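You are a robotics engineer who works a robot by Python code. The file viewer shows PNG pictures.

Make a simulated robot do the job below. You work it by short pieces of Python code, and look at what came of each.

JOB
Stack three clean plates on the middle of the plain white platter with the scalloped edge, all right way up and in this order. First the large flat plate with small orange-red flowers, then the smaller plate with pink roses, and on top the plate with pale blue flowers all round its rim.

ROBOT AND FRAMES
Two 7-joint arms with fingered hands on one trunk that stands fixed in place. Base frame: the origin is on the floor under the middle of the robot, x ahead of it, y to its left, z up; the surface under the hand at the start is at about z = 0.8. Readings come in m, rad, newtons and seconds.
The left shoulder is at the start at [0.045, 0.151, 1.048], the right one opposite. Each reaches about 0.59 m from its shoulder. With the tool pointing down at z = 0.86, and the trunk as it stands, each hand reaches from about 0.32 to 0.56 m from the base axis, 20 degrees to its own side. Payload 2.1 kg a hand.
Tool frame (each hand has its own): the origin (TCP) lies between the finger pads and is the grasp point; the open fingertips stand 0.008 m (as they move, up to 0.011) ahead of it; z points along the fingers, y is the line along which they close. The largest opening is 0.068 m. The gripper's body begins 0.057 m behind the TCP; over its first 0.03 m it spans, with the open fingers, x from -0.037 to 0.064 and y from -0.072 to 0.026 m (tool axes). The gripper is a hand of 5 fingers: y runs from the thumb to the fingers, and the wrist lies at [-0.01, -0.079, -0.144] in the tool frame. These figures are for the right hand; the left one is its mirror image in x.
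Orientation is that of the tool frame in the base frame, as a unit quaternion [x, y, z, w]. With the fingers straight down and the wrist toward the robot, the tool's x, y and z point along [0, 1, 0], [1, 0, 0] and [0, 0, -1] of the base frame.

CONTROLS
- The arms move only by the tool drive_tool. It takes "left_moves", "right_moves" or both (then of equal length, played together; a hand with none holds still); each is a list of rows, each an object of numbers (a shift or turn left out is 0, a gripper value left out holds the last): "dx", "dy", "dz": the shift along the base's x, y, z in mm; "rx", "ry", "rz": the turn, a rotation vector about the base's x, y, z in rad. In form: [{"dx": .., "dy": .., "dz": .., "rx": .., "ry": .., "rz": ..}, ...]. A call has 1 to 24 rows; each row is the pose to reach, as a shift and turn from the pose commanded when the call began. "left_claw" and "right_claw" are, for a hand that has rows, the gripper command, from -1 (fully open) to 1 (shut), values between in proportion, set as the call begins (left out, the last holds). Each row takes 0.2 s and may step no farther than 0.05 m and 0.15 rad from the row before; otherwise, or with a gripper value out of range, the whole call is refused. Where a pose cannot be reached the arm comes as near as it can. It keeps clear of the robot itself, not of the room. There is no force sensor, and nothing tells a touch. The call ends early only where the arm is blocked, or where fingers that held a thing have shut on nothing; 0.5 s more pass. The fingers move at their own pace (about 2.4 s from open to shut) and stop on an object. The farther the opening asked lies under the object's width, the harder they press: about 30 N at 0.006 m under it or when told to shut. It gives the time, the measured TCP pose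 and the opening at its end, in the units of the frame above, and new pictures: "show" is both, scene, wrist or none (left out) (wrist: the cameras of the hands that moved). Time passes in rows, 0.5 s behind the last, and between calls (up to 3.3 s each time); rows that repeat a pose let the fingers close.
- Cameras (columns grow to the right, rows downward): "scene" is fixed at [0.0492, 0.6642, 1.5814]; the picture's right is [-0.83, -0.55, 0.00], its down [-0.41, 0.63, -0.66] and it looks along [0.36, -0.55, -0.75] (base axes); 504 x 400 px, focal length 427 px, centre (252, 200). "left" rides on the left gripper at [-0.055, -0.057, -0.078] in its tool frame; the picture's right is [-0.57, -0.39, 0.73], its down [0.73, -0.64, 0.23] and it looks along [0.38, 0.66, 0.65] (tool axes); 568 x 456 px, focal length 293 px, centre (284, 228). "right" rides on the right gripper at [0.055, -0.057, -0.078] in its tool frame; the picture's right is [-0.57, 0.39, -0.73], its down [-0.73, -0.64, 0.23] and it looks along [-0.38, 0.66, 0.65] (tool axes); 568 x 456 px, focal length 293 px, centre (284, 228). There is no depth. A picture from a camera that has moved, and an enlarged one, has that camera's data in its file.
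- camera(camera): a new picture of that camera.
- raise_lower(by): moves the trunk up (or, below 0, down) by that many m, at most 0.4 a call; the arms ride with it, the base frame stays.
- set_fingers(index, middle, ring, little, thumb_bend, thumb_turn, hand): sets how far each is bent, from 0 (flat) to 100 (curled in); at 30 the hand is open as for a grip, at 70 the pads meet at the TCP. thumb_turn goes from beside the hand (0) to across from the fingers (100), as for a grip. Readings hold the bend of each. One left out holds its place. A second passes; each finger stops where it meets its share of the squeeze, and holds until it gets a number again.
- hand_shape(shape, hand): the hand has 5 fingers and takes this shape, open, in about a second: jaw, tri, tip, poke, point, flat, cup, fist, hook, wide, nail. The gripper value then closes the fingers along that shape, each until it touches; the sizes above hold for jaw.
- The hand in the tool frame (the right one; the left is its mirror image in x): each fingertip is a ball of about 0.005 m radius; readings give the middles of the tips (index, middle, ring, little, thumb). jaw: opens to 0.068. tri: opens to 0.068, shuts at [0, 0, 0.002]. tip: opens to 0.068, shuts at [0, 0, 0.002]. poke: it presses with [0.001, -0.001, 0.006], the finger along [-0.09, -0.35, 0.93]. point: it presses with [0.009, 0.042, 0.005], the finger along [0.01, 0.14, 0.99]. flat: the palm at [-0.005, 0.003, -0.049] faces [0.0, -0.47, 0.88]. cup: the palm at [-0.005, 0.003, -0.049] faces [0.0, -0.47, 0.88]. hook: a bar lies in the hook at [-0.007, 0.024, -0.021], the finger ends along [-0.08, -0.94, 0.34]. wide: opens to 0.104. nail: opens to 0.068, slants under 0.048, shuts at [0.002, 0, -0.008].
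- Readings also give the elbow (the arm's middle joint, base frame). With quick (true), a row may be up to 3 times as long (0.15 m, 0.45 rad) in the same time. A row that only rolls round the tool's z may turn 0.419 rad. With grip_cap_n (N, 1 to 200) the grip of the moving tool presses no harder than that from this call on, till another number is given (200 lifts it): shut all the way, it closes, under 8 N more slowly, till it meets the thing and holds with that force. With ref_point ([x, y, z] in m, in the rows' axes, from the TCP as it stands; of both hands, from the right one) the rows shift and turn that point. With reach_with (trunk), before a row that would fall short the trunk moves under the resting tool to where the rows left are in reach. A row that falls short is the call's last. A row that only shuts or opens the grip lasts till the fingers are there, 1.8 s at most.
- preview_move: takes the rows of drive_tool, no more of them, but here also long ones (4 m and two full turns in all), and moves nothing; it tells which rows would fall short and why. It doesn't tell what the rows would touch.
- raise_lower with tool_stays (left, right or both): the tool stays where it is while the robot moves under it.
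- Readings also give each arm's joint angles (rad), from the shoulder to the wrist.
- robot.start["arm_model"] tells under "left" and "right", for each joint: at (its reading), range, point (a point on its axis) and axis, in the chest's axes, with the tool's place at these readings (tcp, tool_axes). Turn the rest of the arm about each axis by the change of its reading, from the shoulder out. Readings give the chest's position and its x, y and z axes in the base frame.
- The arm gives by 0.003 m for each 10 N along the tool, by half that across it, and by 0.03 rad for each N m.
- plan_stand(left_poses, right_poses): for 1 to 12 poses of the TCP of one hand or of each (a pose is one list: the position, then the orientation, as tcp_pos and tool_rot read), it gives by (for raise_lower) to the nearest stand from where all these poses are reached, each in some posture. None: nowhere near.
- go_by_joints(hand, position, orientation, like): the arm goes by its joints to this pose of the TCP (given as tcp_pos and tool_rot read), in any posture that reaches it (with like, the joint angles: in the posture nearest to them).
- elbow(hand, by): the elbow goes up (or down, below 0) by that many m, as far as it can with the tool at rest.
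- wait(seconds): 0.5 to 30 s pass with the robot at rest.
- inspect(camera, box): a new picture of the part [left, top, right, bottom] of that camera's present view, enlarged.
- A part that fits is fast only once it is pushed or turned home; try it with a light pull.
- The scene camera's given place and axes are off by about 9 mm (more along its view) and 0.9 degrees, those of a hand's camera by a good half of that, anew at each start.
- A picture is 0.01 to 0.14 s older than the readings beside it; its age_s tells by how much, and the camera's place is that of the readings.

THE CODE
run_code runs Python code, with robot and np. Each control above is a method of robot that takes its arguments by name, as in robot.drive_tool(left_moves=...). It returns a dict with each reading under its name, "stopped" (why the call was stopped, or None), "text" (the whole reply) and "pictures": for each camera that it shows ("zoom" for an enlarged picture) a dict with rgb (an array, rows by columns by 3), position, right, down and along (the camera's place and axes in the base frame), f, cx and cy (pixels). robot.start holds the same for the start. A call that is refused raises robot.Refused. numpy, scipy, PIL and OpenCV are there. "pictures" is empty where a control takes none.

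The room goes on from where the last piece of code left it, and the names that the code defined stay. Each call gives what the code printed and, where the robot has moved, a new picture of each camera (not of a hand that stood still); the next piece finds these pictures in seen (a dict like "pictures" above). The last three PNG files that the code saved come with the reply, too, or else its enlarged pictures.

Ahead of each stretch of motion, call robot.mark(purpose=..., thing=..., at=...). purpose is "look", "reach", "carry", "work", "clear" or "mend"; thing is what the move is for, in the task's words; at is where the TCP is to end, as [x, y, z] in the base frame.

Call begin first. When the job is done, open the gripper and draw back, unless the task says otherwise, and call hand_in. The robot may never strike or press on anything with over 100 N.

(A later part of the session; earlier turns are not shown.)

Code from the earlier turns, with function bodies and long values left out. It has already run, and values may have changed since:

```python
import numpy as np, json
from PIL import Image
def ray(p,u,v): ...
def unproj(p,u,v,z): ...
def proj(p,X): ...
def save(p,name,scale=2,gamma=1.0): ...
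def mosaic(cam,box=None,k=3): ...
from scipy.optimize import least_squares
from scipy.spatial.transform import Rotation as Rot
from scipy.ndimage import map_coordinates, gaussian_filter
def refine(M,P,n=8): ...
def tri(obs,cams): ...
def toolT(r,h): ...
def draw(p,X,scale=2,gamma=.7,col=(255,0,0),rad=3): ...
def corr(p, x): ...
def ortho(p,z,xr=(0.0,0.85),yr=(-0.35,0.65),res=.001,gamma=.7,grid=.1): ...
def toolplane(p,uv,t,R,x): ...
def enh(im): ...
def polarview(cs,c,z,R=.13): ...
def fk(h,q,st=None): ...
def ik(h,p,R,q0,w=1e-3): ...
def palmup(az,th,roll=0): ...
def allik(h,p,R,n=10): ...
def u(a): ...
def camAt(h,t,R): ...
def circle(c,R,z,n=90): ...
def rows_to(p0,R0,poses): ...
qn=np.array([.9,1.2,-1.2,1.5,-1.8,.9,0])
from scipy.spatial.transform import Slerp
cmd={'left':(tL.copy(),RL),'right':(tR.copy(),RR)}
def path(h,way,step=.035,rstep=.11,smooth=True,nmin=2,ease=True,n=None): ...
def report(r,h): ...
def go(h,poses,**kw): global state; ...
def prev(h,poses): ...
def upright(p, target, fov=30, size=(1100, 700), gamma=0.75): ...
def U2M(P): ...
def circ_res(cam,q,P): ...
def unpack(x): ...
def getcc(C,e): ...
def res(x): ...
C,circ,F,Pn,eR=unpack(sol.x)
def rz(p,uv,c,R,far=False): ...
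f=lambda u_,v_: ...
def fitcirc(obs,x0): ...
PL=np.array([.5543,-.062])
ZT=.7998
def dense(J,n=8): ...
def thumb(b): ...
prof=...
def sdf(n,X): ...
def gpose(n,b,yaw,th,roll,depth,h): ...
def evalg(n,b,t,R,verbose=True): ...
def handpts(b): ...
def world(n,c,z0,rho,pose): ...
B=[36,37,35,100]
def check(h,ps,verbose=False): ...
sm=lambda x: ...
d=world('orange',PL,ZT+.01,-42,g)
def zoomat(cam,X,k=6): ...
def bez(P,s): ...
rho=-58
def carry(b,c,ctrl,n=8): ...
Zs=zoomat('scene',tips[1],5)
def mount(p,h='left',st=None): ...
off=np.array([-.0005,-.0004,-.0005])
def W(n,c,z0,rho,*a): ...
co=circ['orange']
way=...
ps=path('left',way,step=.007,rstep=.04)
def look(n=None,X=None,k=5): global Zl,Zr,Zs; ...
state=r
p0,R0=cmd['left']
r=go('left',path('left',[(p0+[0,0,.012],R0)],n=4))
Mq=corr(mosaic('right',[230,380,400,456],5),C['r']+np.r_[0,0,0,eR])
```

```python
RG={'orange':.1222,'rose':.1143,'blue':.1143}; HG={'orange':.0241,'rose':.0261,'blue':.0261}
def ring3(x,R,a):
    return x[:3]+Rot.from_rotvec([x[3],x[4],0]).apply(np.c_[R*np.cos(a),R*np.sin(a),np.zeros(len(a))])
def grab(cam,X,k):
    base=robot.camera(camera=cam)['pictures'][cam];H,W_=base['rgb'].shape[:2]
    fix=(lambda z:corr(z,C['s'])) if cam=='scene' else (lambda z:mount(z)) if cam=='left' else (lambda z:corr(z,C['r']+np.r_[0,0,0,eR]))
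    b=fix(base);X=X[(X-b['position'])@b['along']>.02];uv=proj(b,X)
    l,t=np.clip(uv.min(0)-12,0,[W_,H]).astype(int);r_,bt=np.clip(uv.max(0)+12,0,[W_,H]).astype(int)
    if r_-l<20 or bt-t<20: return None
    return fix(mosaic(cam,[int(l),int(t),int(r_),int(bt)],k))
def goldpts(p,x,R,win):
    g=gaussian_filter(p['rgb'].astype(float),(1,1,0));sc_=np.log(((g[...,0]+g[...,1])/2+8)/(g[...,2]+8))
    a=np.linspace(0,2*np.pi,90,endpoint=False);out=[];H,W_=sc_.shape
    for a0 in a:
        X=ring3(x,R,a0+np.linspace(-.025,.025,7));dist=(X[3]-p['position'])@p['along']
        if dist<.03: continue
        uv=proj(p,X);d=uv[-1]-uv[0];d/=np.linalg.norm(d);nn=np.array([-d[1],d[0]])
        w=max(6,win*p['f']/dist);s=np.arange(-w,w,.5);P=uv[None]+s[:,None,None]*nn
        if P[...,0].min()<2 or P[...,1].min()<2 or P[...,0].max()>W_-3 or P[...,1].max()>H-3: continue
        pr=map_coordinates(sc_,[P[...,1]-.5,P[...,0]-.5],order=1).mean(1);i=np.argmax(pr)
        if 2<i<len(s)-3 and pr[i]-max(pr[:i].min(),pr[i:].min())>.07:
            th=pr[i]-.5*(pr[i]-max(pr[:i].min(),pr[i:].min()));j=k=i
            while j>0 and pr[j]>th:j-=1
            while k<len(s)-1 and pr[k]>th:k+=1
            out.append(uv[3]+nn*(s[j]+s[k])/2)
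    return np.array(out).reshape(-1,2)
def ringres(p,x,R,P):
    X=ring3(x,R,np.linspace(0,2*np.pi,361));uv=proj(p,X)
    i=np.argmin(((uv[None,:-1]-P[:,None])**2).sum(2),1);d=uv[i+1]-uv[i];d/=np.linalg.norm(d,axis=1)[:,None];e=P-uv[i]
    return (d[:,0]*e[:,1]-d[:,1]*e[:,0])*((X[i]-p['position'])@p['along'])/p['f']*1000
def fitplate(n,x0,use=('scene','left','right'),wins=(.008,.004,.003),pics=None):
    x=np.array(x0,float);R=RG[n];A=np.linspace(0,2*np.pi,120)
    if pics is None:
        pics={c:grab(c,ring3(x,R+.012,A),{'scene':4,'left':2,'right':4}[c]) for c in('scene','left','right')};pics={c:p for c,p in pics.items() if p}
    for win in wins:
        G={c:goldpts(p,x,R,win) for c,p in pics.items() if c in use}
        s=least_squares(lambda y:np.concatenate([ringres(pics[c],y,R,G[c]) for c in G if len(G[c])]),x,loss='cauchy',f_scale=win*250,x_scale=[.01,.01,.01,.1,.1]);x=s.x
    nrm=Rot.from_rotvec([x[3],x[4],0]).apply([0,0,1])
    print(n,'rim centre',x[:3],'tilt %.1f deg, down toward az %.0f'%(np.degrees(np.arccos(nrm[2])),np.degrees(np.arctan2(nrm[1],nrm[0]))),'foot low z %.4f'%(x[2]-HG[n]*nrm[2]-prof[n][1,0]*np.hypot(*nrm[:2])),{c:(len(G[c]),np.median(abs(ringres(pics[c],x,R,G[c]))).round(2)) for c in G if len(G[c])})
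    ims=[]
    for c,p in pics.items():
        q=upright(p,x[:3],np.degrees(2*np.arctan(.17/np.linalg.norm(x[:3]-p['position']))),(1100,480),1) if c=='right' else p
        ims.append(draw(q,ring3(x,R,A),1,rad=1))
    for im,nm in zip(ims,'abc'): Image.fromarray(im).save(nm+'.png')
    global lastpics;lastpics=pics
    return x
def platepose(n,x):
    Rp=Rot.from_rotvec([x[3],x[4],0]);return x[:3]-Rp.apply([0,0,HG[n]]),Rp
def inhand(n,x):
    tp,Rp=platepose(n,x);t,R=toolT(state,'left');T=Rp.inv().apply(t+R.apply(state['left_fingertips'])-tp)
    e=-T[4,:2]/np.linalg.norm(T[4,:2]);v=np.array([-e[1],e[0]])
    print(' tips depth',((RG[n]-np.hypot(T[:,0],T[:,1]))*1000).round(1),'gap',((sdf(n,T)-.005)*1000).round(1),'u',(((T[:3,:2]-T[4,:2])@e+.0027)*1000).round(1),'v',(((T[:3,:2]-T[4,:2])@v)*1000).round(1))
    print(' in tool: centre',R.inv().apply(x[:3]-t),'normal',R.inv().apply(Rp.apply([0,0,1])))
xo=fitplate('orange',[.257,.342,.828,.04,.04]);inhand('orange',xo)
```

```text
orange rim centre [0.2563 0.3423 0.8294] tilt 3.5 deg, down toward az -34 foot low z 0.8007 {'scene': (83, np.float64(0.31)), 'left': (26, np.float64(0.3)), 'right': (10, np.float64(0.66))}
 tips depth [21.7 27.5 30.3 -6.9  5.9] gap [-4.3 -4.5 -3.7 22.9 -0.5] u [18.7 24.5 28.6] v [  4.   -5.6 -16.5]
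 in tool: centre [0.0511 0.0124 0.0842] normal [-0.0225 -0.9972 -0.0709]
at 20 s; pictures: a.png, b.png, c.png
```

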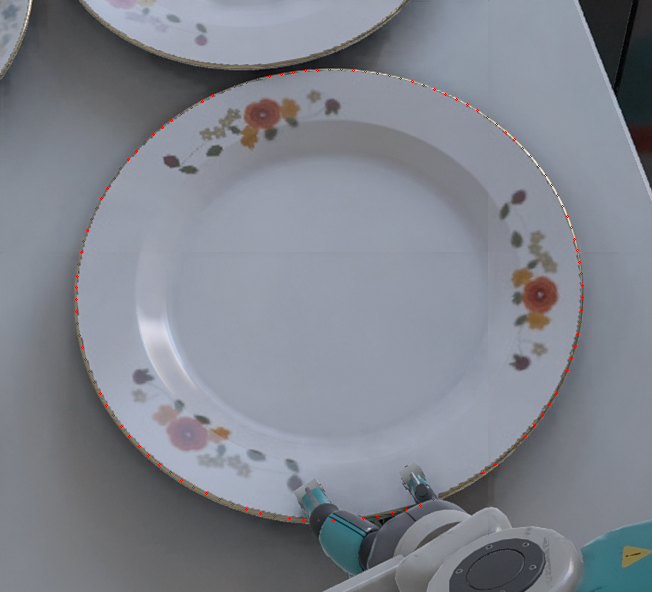

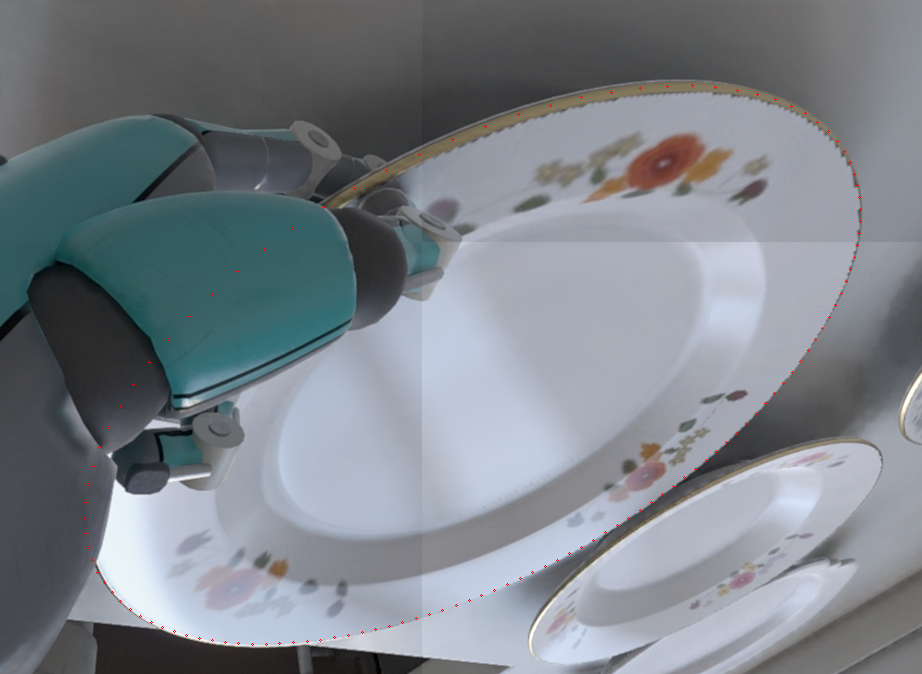

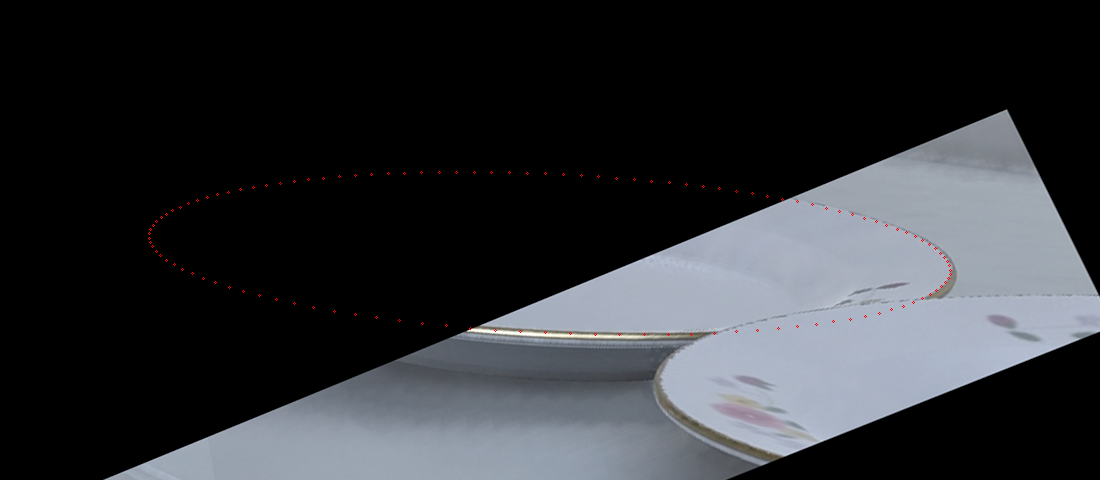

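```python
def about(pose,pt,rv,shift=(0,0,0)):
    Q=Rot.from_rotvec(rv);return np.array(pt)+Q.apply(pose[0]-pt)+shift,Q*pose[1]
def tiltup(az,deg): return np.r_[u(az-90),0]*np.radians(deg)   # raises the side toward az
def midtip(): return cmd['left'][0]+cmd['left'][1].apply(state['left_fingertips'][1])
tg=about(cmd['left'],midtip(),tiltup(-42,6),np.r_[-.006*u(-50),.012])
r=go('left',path('left',[tg],n=6))
xo=fitplate('orange',[.253,.346,.838,.035,.05],wins=(.012,.006,.003));inhand('orange',xo)
```

```text
t 21.2 stopped None tcp [0.2021 0.4318 0.8652] err mm [ 0.7 -0.5 -0.9] rot err [ 0.004  0.001 -0.002]
 q [1.758, 2.143, -2.03, 1.415, -0.55, 1.045, -1.7] elbow [-0.0528, 0.3467, 1.0289] chest [0.0282, 0.0017, 1.049]
 bend [41.0, 38.0, 39.0, 100.0, 100.0, 62.0] w 0.006 tips [[-6.6, 30.3, 1.8], [4.5, 31.6, 1.8], [16.7, 32.1, -0.5], [24.8, -7.6, -45.0], [-12.3, 15.2, -12.9]]
orange rim centre [0.2566 0.351  0.8367] tilt 8.6 deg, down toward az -14 foot low z 0.8013 {'scene': (76, np.float64(0.18)), 'left': (29, np.float64(0.48))}
 tips depth [ 22.7  28.2  30.9 -14.3   6.1] gap [-2.5 -2.8 -3.  17.9 -3. ] u [19.4 25.  29.1] v [  3.8  -5.7 -17.3]
 in tool: centre [0.0457 0.0252 0.0871] normal [-0.0497 -0.9923  0.1138]
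at 21 s; pictures: scene, left, a.png, b.png, c.png
```

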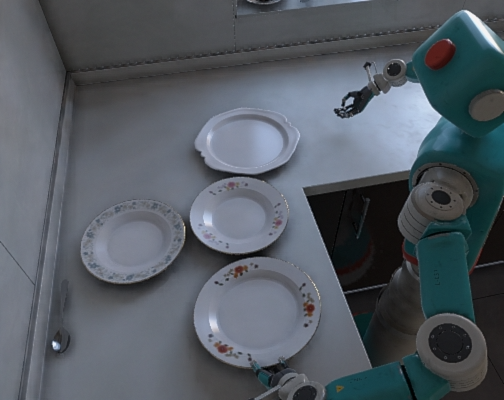

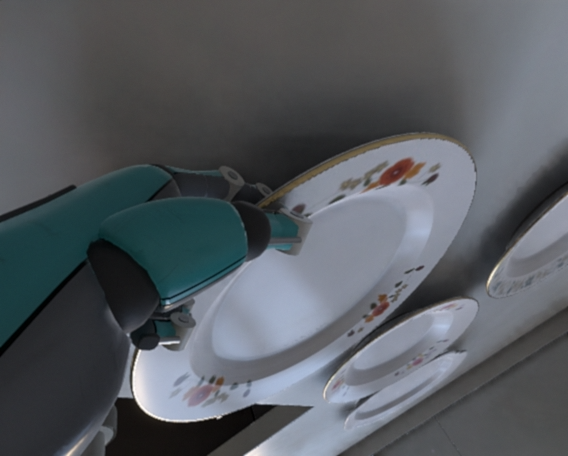

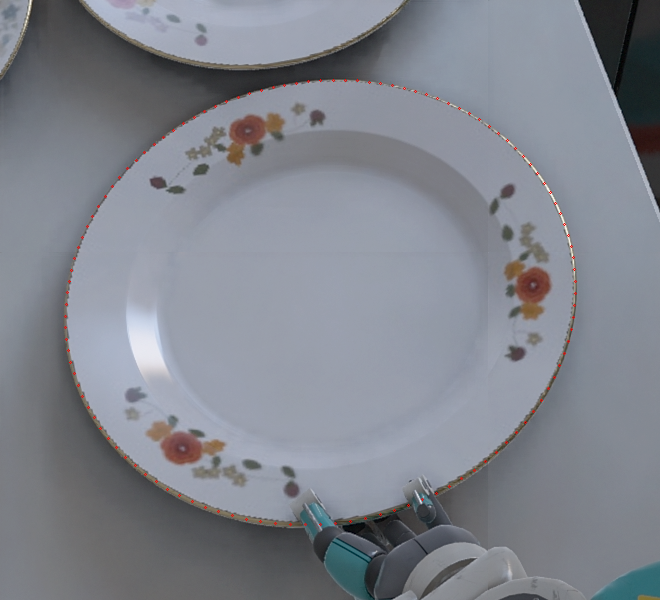

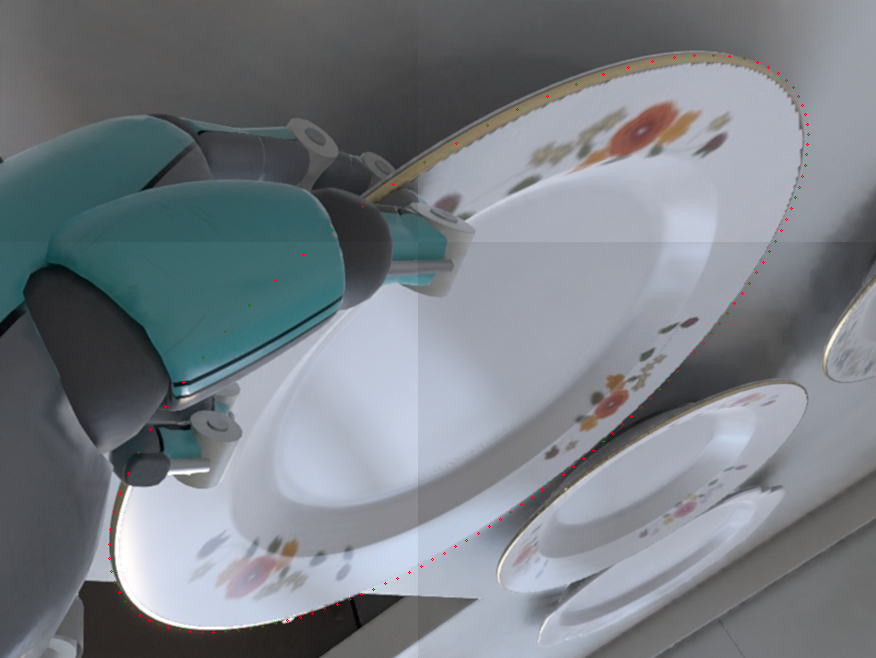

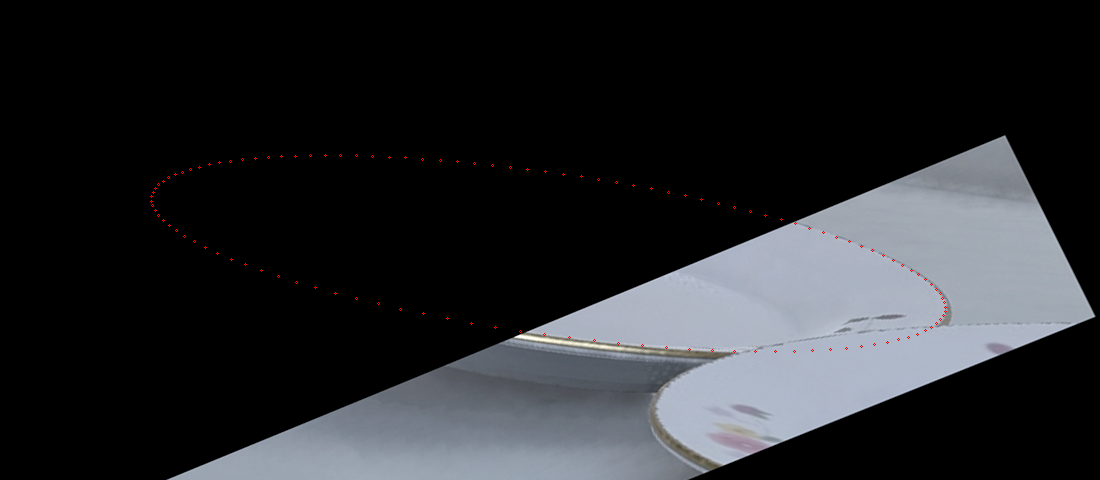

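```python
r=robot.set_fingers(hand='left',index=58,middle=58,ring=48)
state=r;report(r,'left')
look()
import shutil;shutil.copy('b.png','b1.png')
xo=fitplate('orange',xo,wins=(.012,.006,.003));inhand('orange',xo)
Image.open('b1.png').save('d.png')
```

```text
t 22.3 stopped None tcp [0.2021 0.4323 0.8657] err mm [ 0.7 -0.  -0.4] rot err [-0.  0. -0.]
 q [1.763, 2.142, -2.033, 1.407, -0.545, 1.054, -1.702] elbow [-0.0534, 0.3488, 1.0235] chest [0.0282, 0.0017, 1.049]
 bend [39.0, 37.0, 38.0, 100.0, 100.0, 63.0] w 0.0077 tips [[-5.2, 31.1, 1.6], [5.9, 33.0, 2.6], [18.8, 32.4, -0.2], [25.7, -4.7, -43.7], [-11.6, 15.8, -13.4]]
orange rim centre [0.2574 0.35   0.8353] tilt 8.3 deg, down toward az -15 foot low z 0.8003 {'scene': (77, np.float64(0.28)), 'left': (27, np.float64(0.52)), 'right': (8, np.float64(0.3))}
 tips depth [ 21.5  27.9  30.1 -14.2   4.3] gap [-3.2 -3.2 -4.1 17.5 -2.3] u [20.  26.5 30.4] v [  3.2  -5.8 -18.4]
 in tool: centre [0.0468 0.0274 0.0884] normal [-0.043  -0.9928  0.1121]
at 22 s; pictures: scene, b.png, c.png, d.png
```

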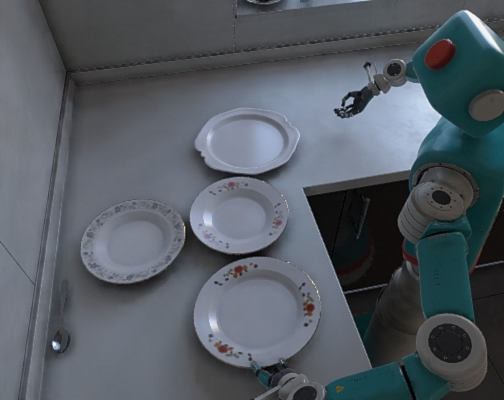

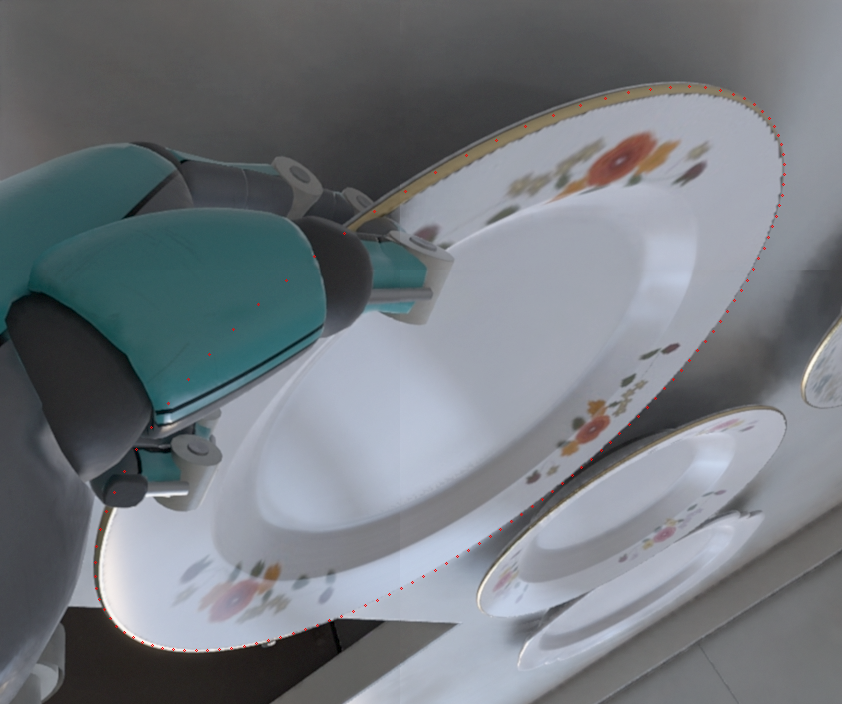

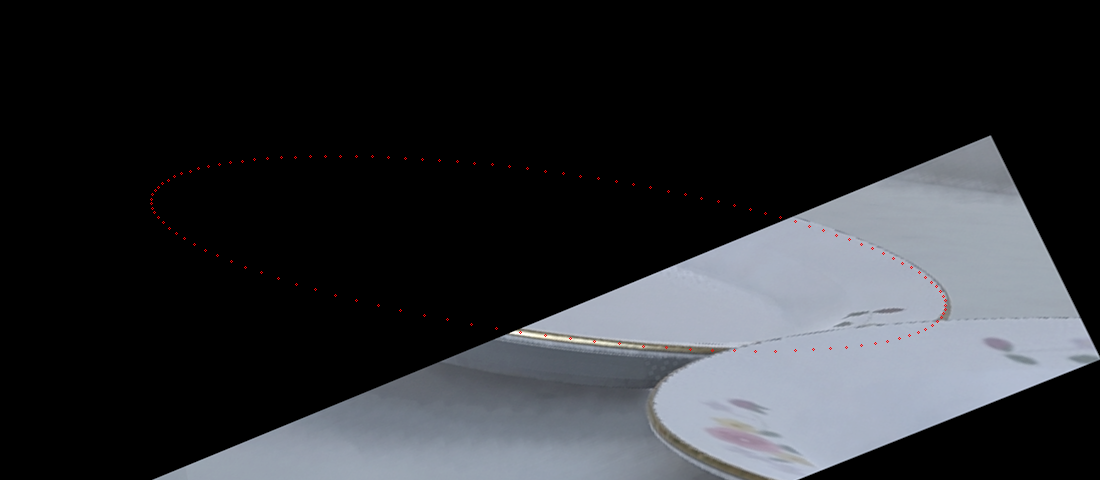

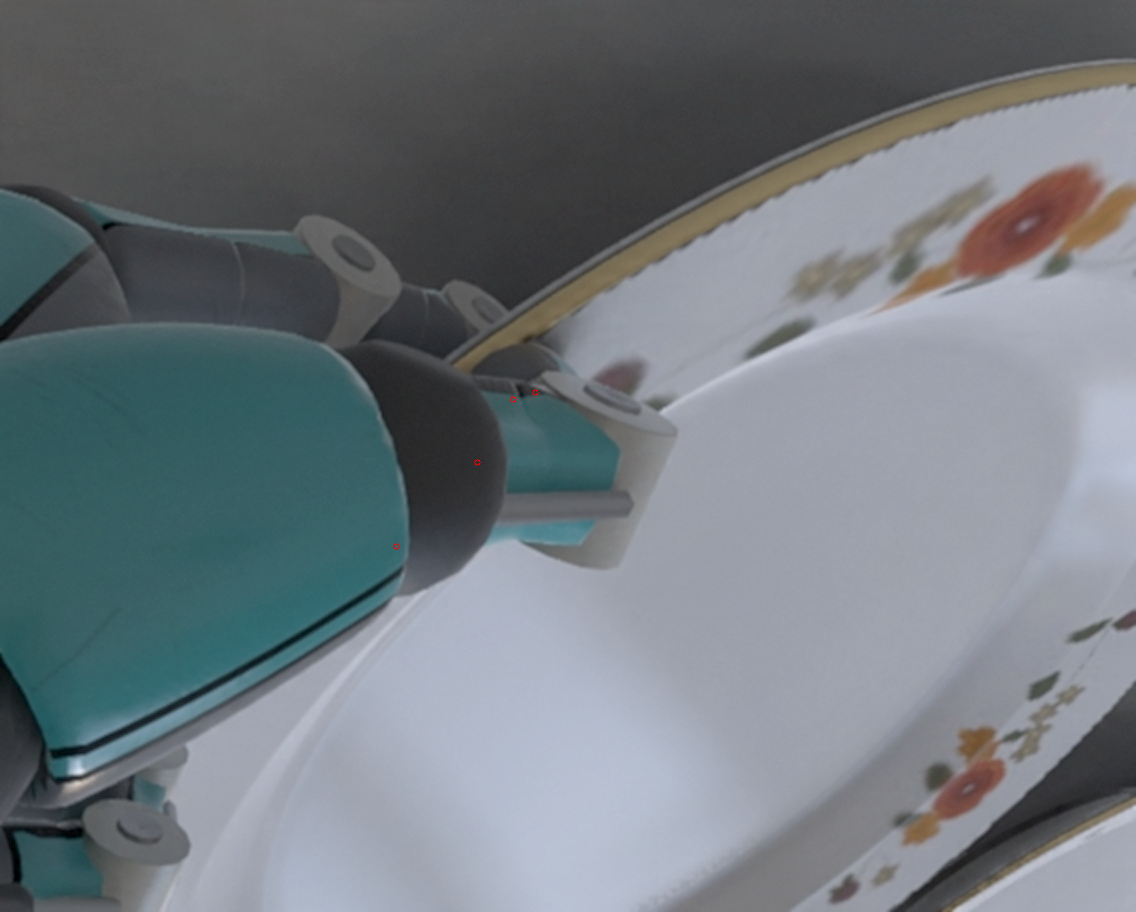

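```python
def pl(t,R): return list(map(float,np.r_[t,R.as_quat()]))
for x in (.52,.54,.56,.58,.60,.62,.65,.68,.72,.76):
    r=robot.plan_stand(right_poses=[pl([x,-.15,.84],palmup(0,12))]);print(x,r['text'].replace('\n',' | '))
print(state['trunk travel left (down, up)'],state['chest axes'])
```

```text
0.52 by: -0.1
0.54 by: -0.1
0.56 by: -0.1
0.58 by: -0.2
0.6 by: None
0.62 by: None
0.65 by: None
0.68 by: None
0.72 by: None
0.76 by: None
[-0.289, 0.615] [[0.9932, -0.0001, -0.1165], [0.0, 1.0, -0.0009], [0.1165, 0.0009, 0.9932]]
at 22 s; pictures: scene
```

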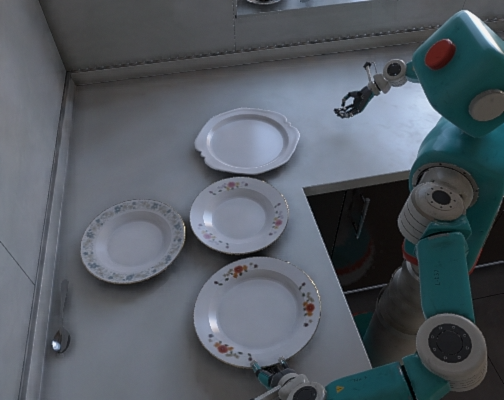

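```python
def evalg(n,b,t,R,verbose=True):
    J=handpts(b); out={}
    W_=[t+R.apply(dense(j)) for j in J]
    out['table']=np.array([w[:,2].min()-.0052 for w in W_])[:3]
    out['plate']=np.array([sdf(n,w).min()-.005 for w in W_])
    out['tipgap']=np.array([sdf(n,w[-1])[0]-.005 for w in W_])[:3]
    out['tipdepth']=np.array([RG[n]-np.hypot(*w[-1,:2]) for w in W_])[:3]
    bs=np.arange(70,100.1,.25);T=t+R.apply([thumb(x) for x in bs]);g=sdf(n,T)-.004
    i=np.argmax(g<0) if (g<0).any() else -1
    out['thumb_b']=bs[i]/1000;out['thumbdepth']=RG[n]-np.hypot(*T[i,:2])
    e=-T[i,:2]/np.linalg.norm(T[i,:2]);v=np.array([-e[1],e[0]])
    out['u']=np.array([(w[-1,:2]-T[i,:2])@e+.0027 for w in W_])[:3];out['v']=np.array([(w[-1,:2]-T[i,:2])@v for w in W_])[:3]
    if verbose: print({k:(np.array(x)*1000).round(1).tolist() for k,x in out.items()})
    return out
for yaw in (40,45,50):
 for b,L in [([38,39,36,100],[(9,2,.023,.009),(6,3,.023,.0098)]),([41,42,38,100],[(12,2,.022,.009),(9,4,.022,.0102)])]:
  print(yaw,b)
  for th,roll,dep,h in L:
    print(' ',th,roll,dep,h,end=' ');evalg('orange',b,*gpose('orange',b,yaw,th,roll,dep,h))
def mirror(pose):
    t,R=pose;M=np.diag([1,-1,1.]);return M@t,Rot.from_matrix(M@R.as_matrix()@np.diag([-1,1,1.]))
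B2=[38,39,36,100];g2=gpose('orange',B2,44,9,2,.023,.009)
qr=np.array([1.3,0,-1.3,1.4,-2.5,1.4,1.2])
for rr_ in (70,80,90,100,110,120):
    P_=world('orange',[.256,.349],ZT,rr_,mirror(g2));q,e=ik('right',*P_,qr);print('R pick',rr_,q.round(2),round(e,4),fk('right',q)[2][[3,5]].round(2).tolist())
for rr_ in (65,75,80,85,90):
    P_=world('orange',PL,ZT+.01,rr_,mirror(g2));q,e=ik('right',*P_,qn);print('R place',rr_,q.round(2),round(e,4))
    P_=world('orange',PL,ZT+.01,-rr_,g2);q,e=ik('left',*P_,qn);print('L place',-rr_,q.round(2),round(e,4))
for rr_ in (-50,-60,-70,-80):
    P_=world('orange',[.256,.349],ZT,rr_,g2);q,e=ik('left',*P_,np.array(state['left_joint angles']));print('L pick',rr_,q.round(2),round(e,4))
```

```text
40 [38, 39, 36, 100]
  9 2 0.023 0.009 {'table': [3.9, 0.3, 0.6], 'plate': [2.2, 0.0, 0.5, 5.6], 'tipgap': [2.2, 0.0, 0.5], 'tipdepth': [15.6, 23.4, 27.4], 'thumb_b': 89.2, 'thumbdepth': 7.1, 'u': [11.4, 19.0, 23.7], 'v': [6.7, -1.7, -12.0]}
  6 3 0.023 0.0098 {'table': [4.9, 0.3, 0.4], 'plate': [1.2, -0.7, 0.0, 4.3], 'tipgap': [1.2, -0.7, 0.0], 'tipdepth': [15.6, 23.4, 27.5], 'thumb_b': 89.5, 'thumbdepth': 6.4, 'u': [12.2, 19.7, 24.4], 'v': [7.5, -0.9, -11.1]}
40 [41, 42, 38, 100]
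  12 2 0.022 0.009 {'table': [3.5, 0.1, -0.3], 'plate': [2.7, 0.3, 1.7, 5.3], 'tipgap': [2.7, 0.3, 1.7], 'tipdepth': [14.8, 22.4, 26.2], 'thumb_b': 87.0, 'thumbdepth': 8.6, 'u': [9.1, 16.5, 21.3], 'v': [5.6, -2.8, -13.1]}
  9 4 0.022 0.0102 {'table': [5.1, 0.2, -0.2], 'plate': [1.2, -0.8, 1.1, 4.0], 'tipgap': [1.2, -0.8, 1.1], 'tipdepth': [14.9, 22.4, 26.3], 'thumb_b': 88.0, 'thumbdepth': 7.4, 'u': [10.4, 17.7, 22.3], 'v': [6.9, -1.6, -11.9]}
45 [38, 39, 36, 100]
  9 2 0.023 0.009 {'table': [3.9, 0.3, 0.6], 'plate': [2.1, 0.0, -0.0, 4.6], 'tipgap': [2.3, 0.0, -0.0], 'tipdepth': [15.0, 23.4, 28.4], 'thumb_b': 89.2, 'thumbdepth': 7.1, 'u': [10.9, 19.0, 24.6], 'v': [7.3, -0.4, -10.3]}
  6 3 0.023 0.0098 {'table': [4.9, 0.3, 0.4], 'plate': [1.4, -0.7, -0.4, 3.1], 'tipgap': [1.4, -0.7, -0.4], 'tipdepth': [15.0, 23.4, 28.4], 'thumb_b': 89.5, 'thumbdepth': 6.4, 'u': [11.6, 19.7, 25.2], 'v': [8.2, 0.4, -9.5]}
45 [41, 42, 38, 100]
  12 2 0.022 0.009 {'table': [3.5, 0.1, -0.3], 'plate': [2.9, 0.3, 1.0, 4.4], 'tipgap': [2.9, 0.3, 1.2], 'tipdepth': [14.2, 22.4, 27.2], 'thumb_b': 86.8, 'thumbdepth': 8.6, 'u': [8.4, 16.5, 22.0], 'v': [5.9, -1.8, -11.8]}
  9 4 0.022 0.0102 {'table': [5.1, 0.2, -0.2], 'plate': [1.4, -0.8, 0.6, 2.9], 'tipgap': [1.4, -0.8, 0.6], 'tipdepth': [14.2, 22.4, 27.2], 'thumb_b': 88.0, 'thumbdepth': 7.3, 'u': [9.9, 17.8, 23.2], 'v': [7.4, -0.5, -10.4]}
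50 [38, 39, 36, 100]
  9 2 0.023 0.009 {'table': [3.9, 0.3, 0.6], 'plate': [1.8, 0.0, -1.7, 3.4], 'tipgap': [2.5, 0.0, -0.5], 'tipdepth': [14.4, 23.4, 29.3], 'thumb_b': 89.2, 'thumbdepth': 7.1, 'u': [10.3, 19.0, 25.3], 'v': [7.9, 0.8, -8.7]}
  6 3 0.023 0.0098 {'table': [4.9, 0.3, 0.4], 'plate': [1.6, -0.7, -0.9, 1.8], 'tipgap': [1.6, -0.7, -0.9], 'tipdepth': [14.4, 23.4, 29.3], 'thumb_b': 89.5, 'thumbdepth': 6.5, 'u': [11.0, 19.6, 25.8], 'v': [8.8, 1.6, -7.8]}
50 [41, 42, 38, 100]
  12 2 0.022 0.009 {'table': [3.5, 0.1, -0.3], 'plate': [3.1, 0.3, -0.8, 3.5], 'tipgap': [3.1, 0.3, 0.7], 'tipdepth': [13.6, 22.4, 28.1], 'thumb_b': 86.8, 'thumbdepth': 8.5, 'u': [7.9, 16.6, 22.8], 'v': [6.4, -0.8, -10.3]}
  9 4 0.022 0.0102 {'table': [5.1, 0.2, -0.2], 'plate': [1.5, -0.8, 0.2, 1.8], 'tipgap': [1.5, -0.8, 0.2], 'tipdepth': [13.6, 22.4, 28.1], 'thumb_b': 88.0, 'thumbdepth': 7.3, 'u': [9.3, 17.8, 23.9], 'v': [7.9, 0.7, -8.8]}
R pick 70 [ 1.1  -0.37 -1.72  1.65 -2.83  1.5   1.45] 0.057 [[0.2, -0.05, 0.94], [0.13, 0.14, 0.95]]
R pick 80 [ 1.11 -0.37 -1.7   1.59 -2.83  1.4   1.29] 0.0323 [[0.2, -0.05, 0.94], [0.15, 0.15, 0.95]]
R pick 90 [ 1.07 -0.37 -1.64  1.5  -2.83  1.3   1.07] 0.0111 [[0.2, -0.05, 0.93], [0.16, 0.15, 0.94]]
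R pick 100 [ 1.19 -0.36 -1.66  1.42 -2.66  1.11  0.94] 0.0 [[0.22, -0.05, 0.95], [0.19, 0.15, 0.95]]
R pick 110 [ 1.22 -0.31 -1.62  1.33 -2.48  0.92  0.64] 0.0 [[0.22, -0.06, 0.96], [0.23, 0.14, 0.95]]
R pick 120 [ 1.21 -0.33 -1.52  1.15 -2.23  0.82  0.18] 0.0 [[0.22, -0.06, 0.96], [0.26, 0.14, 0.95]]
R place 65 [ 1.16  0.71 -1.13  1.35 -2.18  0.82  0.26] 0.0
L place -65 [ 1.2   0.35 -1.19  1.29 -2.48  0.96  0.57] 0.0
R place 75 [ 1.23  0.65 -1.13  1.08 -1.81  0.77 -0.26] 0.0
L place -75 [ 1.27  0.35 -1.23  1.09 -2.16  0.8   0.18] 0.0
R place 80 [ 1.25  0.57 -1.07  0.88 -1.66  0.82 -0.56] 0.0
L place -80 [ 1.3   0.31 -1.23  0.93 -1.96  0.75 -0.1 ] 0.0
R place 85 [ 1.31  0.43 -0.98  0.55 -1.55  0.91 -0.91] 0.0001
L place -85 [ 1.32  0.23 -1.16  0.71 -1.77  0.77 -0.44] 0.0
R place 90 [ 1.4   0.31 -1.    0.24 -1.41  0.97 -1.19] 0.0099
L place -90 [ 1.4   0.04 -1.01  0.25 -1.6   0.83 -0.91] 0.0032
L pick -50 [ 1.47  2.24 -2.01  1.8  -0.59  0.44 -1.39] 0.0
L pick -60 [ 1.62  2.13 -2.03  1.57 -0.63  0.71 -1.48] 0.0
L pick -70 [ 1.74  1.99 -2.09  1.32 -0.59  0.93 -1.64] 0.0
L pick -80 [ 1.82  1.78 -2.23  1.02 -0.44  1.13 -1.85] 0.0
at 22 s; pictures: none, as the robot has not moved
```

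```python
m=midtip();print(m)
Rn=palmup(-28,7.5,2);mt=np.r_[m[:2]+.001*u(-55),ZT+.0108]
tg=(mt-Rn.apply(state['left_fingertips'][1]),Rn)
robot.mark(purpose='mend',thing='large flat plate with small orange-red flowers',at=tg[0].tolist())
r=go('left',path('left',[tg],n=7))
r=robot.set_fingers(hand='left',index=38,middle=39,ring=36,thumb_bend=72,thumb_turn=100)
state=r;report(r,'left')
xo=fitplate('orange',[.257,.349,.824,0,0],wins=(.008,.004,.003));inhand('orange',xo)
```

```text
[0.2002 0.4266 0.833 ]
t 24.1 stopped None tcp [0.2045 0.4304 0.8441] err mm [-0.   1.2  0.3] rot err [-0.003 -0.003 -0.002]
 q [1.724, 2.112, -2.072, 1.45, -0.602, 0.941, -1.688] elbow [-0.0475, 0.3522, 1.0321] chest [0.0278, 0.0016, 1.049]
 bend [41.0, 39.0, 40.0, 100.0, 100.0, 62.0] w 0.0071 tips [[-4.9, 29.1, 2.9], [6.4, 29.8, 2.8], [17.6, 29.9, 0.5], [24.6, -6.6, -44.8], [-11.7, 17.1, -13.8]]
t 25.4 stopped None tcp [0.2054 0.4298 0.8439] err mm [0.9 0.6 0.1] rot err [-0.001  0.004 -0.003]
 q [1.716, 2.11, -2.065, 1.457, -0.609, 0.935, -1.679] elbow [-0.0486, 0.3504, 1.0322] chest [0.028, 0.0017, 1.049]
 bend [34.0, 41.0, 36.0, 100.0, 75.0, 85.0] w 0.0304 tips [[-2.6, 36.4, 2.6], [6.7, 28.3, 4.3], [17.7, 33.5, -0.5], [24.8, -7.1, -45.3], [-15.8, -7.7, 2.6]]
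orange rim centre [0.2597 0.3464 0.8239] tilt 0.3 deg, down toward az 108 foot low z 0.7994 {'scene': (81, np.float64(0.21)), 'left': (35, np.float64(0.22)), 'right': (15, np.float64(0.44))}
 tips depth [ 18.7  25.7  24.6 -10.9  17.4] gap [ 2.  -7.  -2.2 29.  26.1] u [ 4.8 12.8 14.9] v [-12.9 -18.9 -30.9]
 in tool: centre [0.0481 0.0066 0.0892] normal [-0.0362 -0.9898 -0.138 ]
at 26 s; pictures: scene, right, left, a.png, b.png, c.png
```

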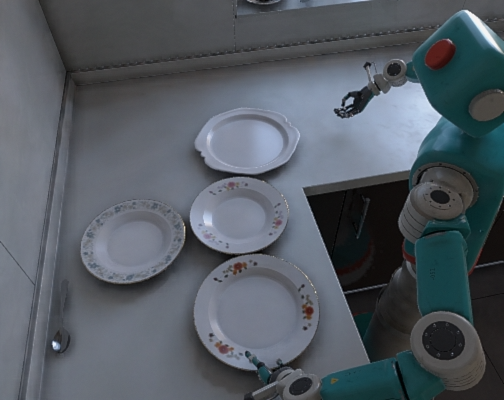

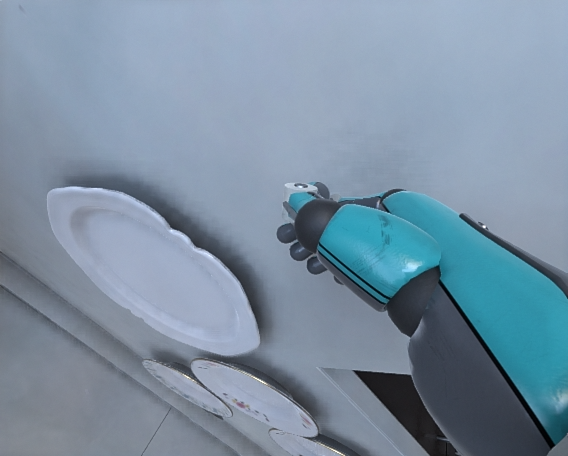

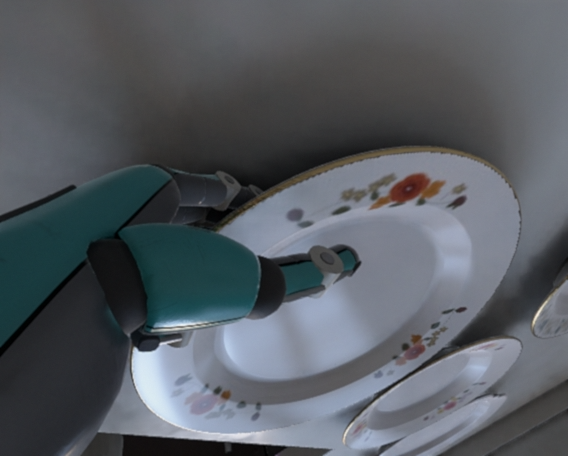

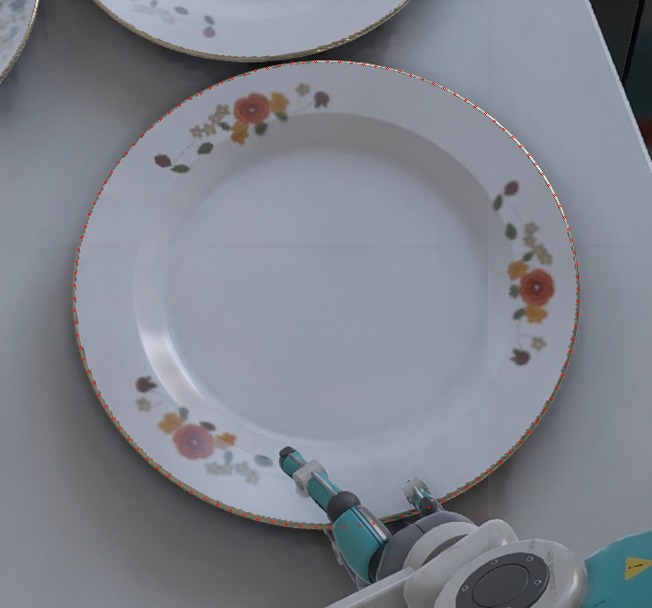

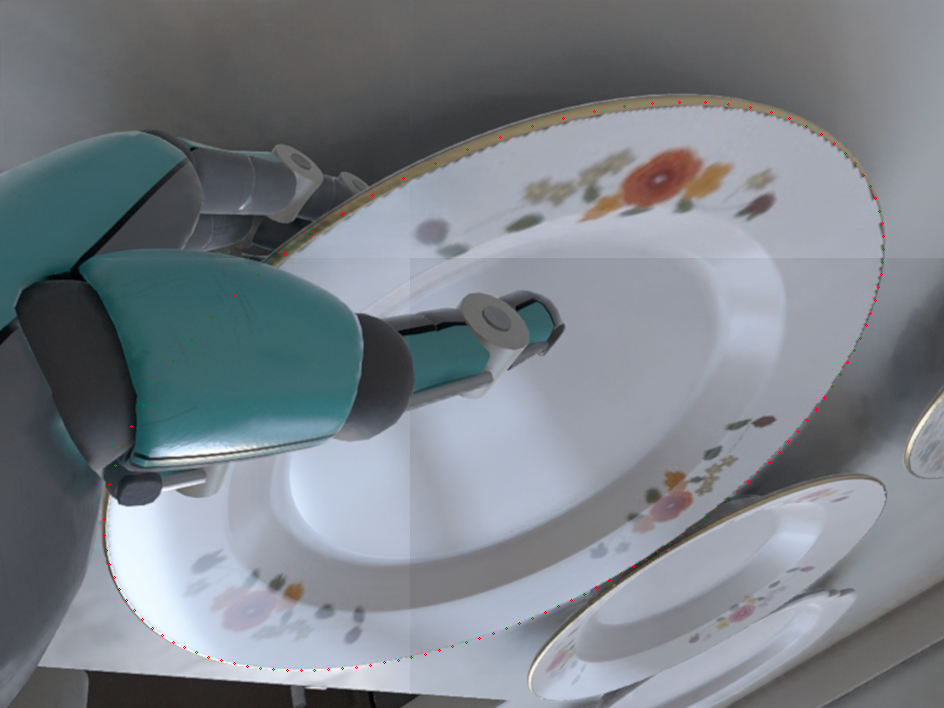

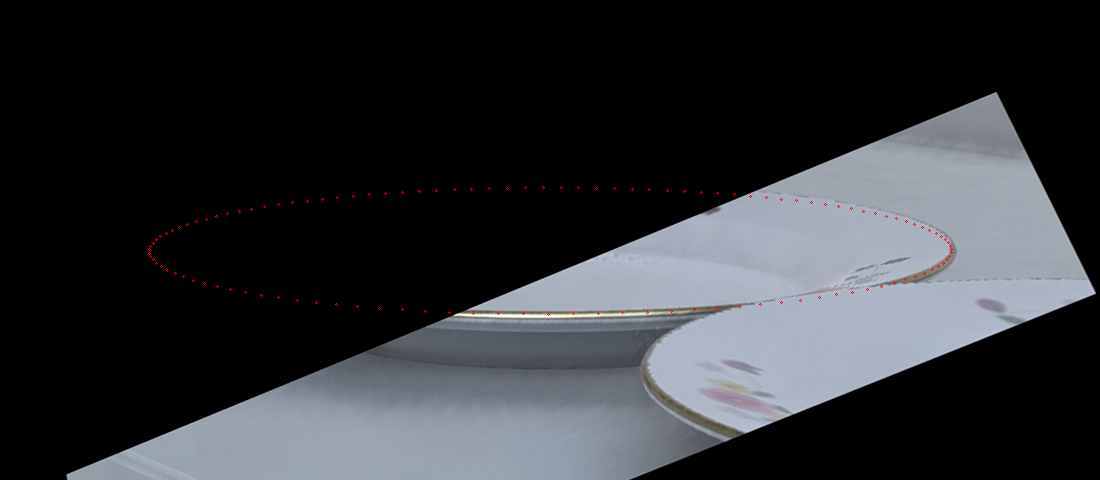

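```python
co=np.r_[xo[:2],.8241,.1216]
def GP(h,n,c,z0,rho,b,*a):
    g_=gpose(n,b,*a);return world(n,c,z0,rho,g_ if h=='left' else mirror(g_))
rhoL,rhoR=-57,102
preR=GP('right','orange',co,ZT,rhoR,B2,44,10,2,-.014,.020)
print(preR[0])
robot.mark(purpose='reach',thing='large flat plate with small orange-red flowers',at=preR[0].tolist())
r=robot.set_fingers(hand='right',index=38,middle=39,ring=36,little=95,thumb_bend=65,thumb_turn=100)
state=r;report(r,'left');report(r,'right')
def curve(h,ctrl,end,n,rot=(0,1)):
    p0,R0=cmd[h];sl=Slerp([0,1],Rot.concatenate([R0,end[1]]));k=np.arange(n)+.5
    v=np.minimum(1,np.minimum(k,n-k)/(n*.25)+.08);ss=np.cumsum(v)/v.sum()
    P=np.array([bez([p0]+list(ctrl)+[end[0]],s) for s in np.linspace(0,1,200)]);L=np.r_[0,np.cumsum(np.linalg.norm(np.diff(P,axis=0),axis=1))];L/=L[-1]
    return [(np.array([np.interp(s,L,P[:,i]) for i in range(3)]),sl(float(np.clip((s-rot[0])/(rot[1]-rot[0]),0,1)))) for s in ss]
psR=curve('right',[[.44,-.1,.93],[.31,.215,.97]],preR,20)
check('right',psR,True);prev('right',psR)
q=np.array(state['right_joint angles'])
for P_ in psR[1::2]:
    q,e=ik('right',*P_,q);print(q.round(2),round(e,4))
```

```text
[0.2944 0.2128 0.8516]
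t 27.0 stopped None tcp [0.2044 0.4297 0.845 ] err mm [-0.1  0.5  1.2] rot err [-0.002  0.001 -0.002]
 q [1.714, 2.11, -2.061, 1.461, -0.609, 0.935, -1.676] elbow [-0.0486, 0.3504, 1.0322] chest [0.0278, -0.0, 1.0489]
 bend [34.0, 36.0, 36.0, 100.0, 75.0, 85.0] w 0.0301 tips [[-2.6, 36.4, 2.6], [9.7, 33.2, -2.1], [19.8, 33.9, -0.8], [24.8, -7.1, -45.3], [-16.0, -6.9, 2.1]]
t 27.0 stopped None tcp [ 0.388  -0.264   0.8796] err mm [-2.  -4.  -0.4] rot err [-0.001  0.004 -0.003]
 q [0.85, 1.482, -1.063, 1.681, -0.82, 0.588, -1.121] elbow [0.0819, -0.3644, 1.0228] chest [0.0278, -0.0, 1.0489]
 bend [37.0, 39.0, 36.0, 85.0, 66.0, 96.0] w 0.0273 tips [[4.5, 32.4, 2.8], [-6.4, 30.8, 3.1], [-18.1, 34.3, 0.1], [-21.9, -12.0, -24.4], [6.0, -10.1, 2.6]]
[ 0.392 -0.254  0.882] cam [ 0.372 -0.348  0.939] wrist [ 0.28  -0.346  0.961] tip z 0.847
[ 0.395 -0.243  0.885] cam [ 0.376 -0.336  0.943] wrist [ 0.284 -0.334  0.965] tip z 0.851
[ 0.398 -0.224  0.89 ] cam [ 0.381 -0.317  0.949] wrist [ 0.288 -0.316  0.971] tip z 0.856
[ 0.401 -0.199  0.897] cam [ 0.385 -0.292  0.956] wrist [ 0.292 -0.292  0.979] tip z 0.862
[ 0.401 -0.167  0.904] cam [ 0.387 -0.259  0.964] wrist [ 0.295 -0.26   0.987] tip z 0.87
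[ 0.4   -0.134  0.911] cam [ 0.388 -0.226  0.972] wrist [ 0.295 -0.228  0.995] tip z 0.876
[ 0.396 -0.101  0.916] cam [ 0.386 -0.192  0.978] wrist [ 0.294 -0.196  1.003] tip z 0.882
[ 0.391 -0.068  0.921] cam [ 0.383 -0.159  0.984] wrist [ 0.291 -0.164  1.009] tip z 0.886
[ 0.385 -0.035  0.925] cam [ 0.378 -0.126  0.988] wrist [ 0.287 -0.132  1.014] tip z 0.89
[ 0.377 -0.002  0.927] cam [ 0.373 -0.093  0.992] wrist [ 0.281 -0.1    1.018] tip z 0.893
[0.369 0.03  0.929] cam [ 0.366 -0.06   0.994] wrist [ 0.275 -0.069  1.021] tip z 0.894
[0.359 0.062 0.929] cam [ 0.358 -0.027  0.995] wrist [ 0.268 -0.037  1.023] tip z 0.894
[0.349 0.094 0.927] cam [0.35  0.006 0.995] wrist [ 0.259 -0.006  1.022] tip z 0.893
[0.338 0.126 0.923] cam [0.34  0.038 0.991] wrist [0.25  0.025 1.02 ] tip z 0.888
[0.326 0.156 0.915] cam [0.33  0.069 0.984] wrist [0.24  0.055 1.014] tip z 0.881
[0.313 0.184 0.902] cam [0.32  0.098 0.972] wrist [0.23  0.082 1.002] tip z 0.868
[0.304 0.202 0.886] cam [0.311 0.116 0.957] wrist [0.223 0.1   0.987] tip z 0.852
[0.298 0.21  0.87 ] cam [0.307 0.125 0.941] wrist [0.218 0.109 0.971] tip z 0.835
[0.295 0.213 0.858] cam [0.305 0.128 0.929] wrist [0.216 0.111 0.96 ] tip z 0.823
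[0.294 0.213 0.852] cam [0.304 0.128 0.923] wrist [0.216 0.111 0.954] tip z 0.817
max step [0.0336 0.0202]
every row is in reach
right fingertips at the last pose, as now bent (base frame): [[0.296, 0.205, 0.819], [0.287, 0.211, 0.819], [0.276, 0.214, 0.817], [0.263, 0.202, 0.866], [0.299, 0.21, 0.86]]
[ 0.92  1.45 -1.07  1.75 -1.01  0.58 -0.9 ] 0.0
[ 1.01  1.37 -1.1   1.88 -1.34  0.59 -0.54] 0.0
[ 1.1   1.22 -1.1   2.04 -1.74  0.7  -0.07] 0.0
[ 1.16  1.   -1.11  2.14 -2.01  0.89  0.25] 0.0
[ 1.22  0.74 -1.15  2.16 -2.19  1.08  0.47] 0.0
[ 1.26  0.46 -1.22  2.11 -2.32  1.22  0.62] 0.0
[ 1.28  0.19 -1.3   1.98 -2.41  1.3   0.72] 0.0
[ 1.26 -0.06 -1.4   1.79 -2.51  1.3   0.76] 0.0
[ 1.19 -0.17 -1.49  1.66 -2.59  1.23  0.78] 0.0
[ 1.15 -0.17 -1.53  1.62 -2.63  1.18  0.78] 0.0
at 27 s; pictures: scene, right
```

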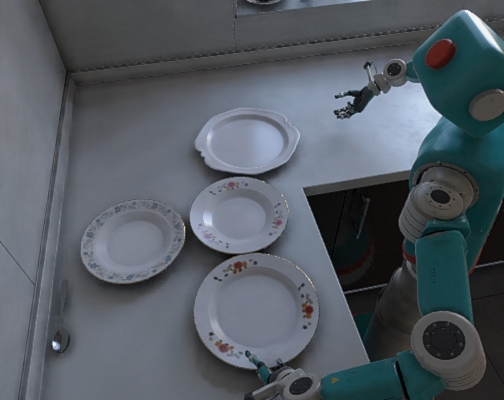

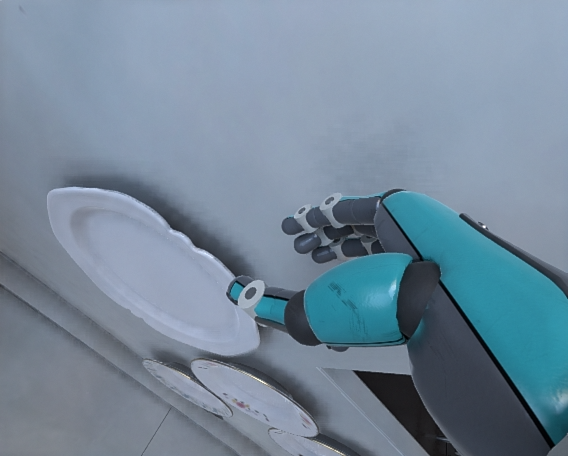

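```python
xo=fitplate('orange',xo,use=('scene','left'),wins=(.006,.003));inhand('orange',xo)
look(k=6)
print(state['text'])
```

```text
orange rim centre [0.2606 0.345  0.8248] tilt 0.8 deg, down toward az 113 foot low z 0.7997 {'scene': (83, np.float64(0.19)), 'left': (37, np.float64(0.21))}
 tips depth [ 16.6  18.2  22.7 -13.   15. ] gap [ 1.6 -2.1 -2.1 30.7 25.8] u [ 5.   9.  15.9] v [-12.7 -25.2 -32.6]
 in tool: centre [0.0485 0.0067 0.0914] normal [-0.0408 -0.9891 -0.1412]
time: 27.0
left_tcp_pos: [0.2044, 0.4297, 0.845]
left_tool_rot: [-0.376, 0.651, -0.56, 0.348]
left_grip_width: 0.0301
left_shape: fingers
left_bend: [34.0, 36.0, 36.0, 100.0, 75.0, 85.0]
left_fingertips: [[-0.0026, 0.0364, 0.0026], [0.0097, 0.0332, -0.0021], [0.0198, 0.0339, -0.0008], [0.0248, -0.0071, -0.0453], [-0.016, -0.0069, 0.0021]]
left_joint angles: [1.714, 2.11, -2.061, 1.461, -0.609, 0.935, -1.676]
left_elbow: [-0.0486, 0.3504, 1.0322]
right_tcp_pos: [0.388, -0.264, 0.8796]
right_tool_rot: [0.649, -0.284, 0.282, -0.647]
right_grip_width: 0.0273
right_shape: fingers
right_bend: [37.0, 39.0, 36.0, 85.0, 66.0, 96.0]
right_fingertips: [[0.0045, 0.0324, 0.0028], [-0.0064, 0.0308, 0.0031], [-0.0181, 0.0343, 0.0001], [-0.0219, -0.012, -0.0244], [0.006, -0.0101, 0.0026]]
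right_joint angles: [0.85, 1.482, -1.063, 1.681, -0.82, 0.588, -1.121]
right_elbow: [0.0819, -0.3644, 1.0228]
trunk travel left (down, up): [-0.289, 0.615]
chest position: [0.0278, -0.0, 1.0489]
chest axes: [[0.9932, -0.0001, -0.1162], [0.0001, 1.0, 0.0001], [0.1162, -0.0001, 0.9932]]
at 27 s; pictures: a.png, b.png, c.png
```

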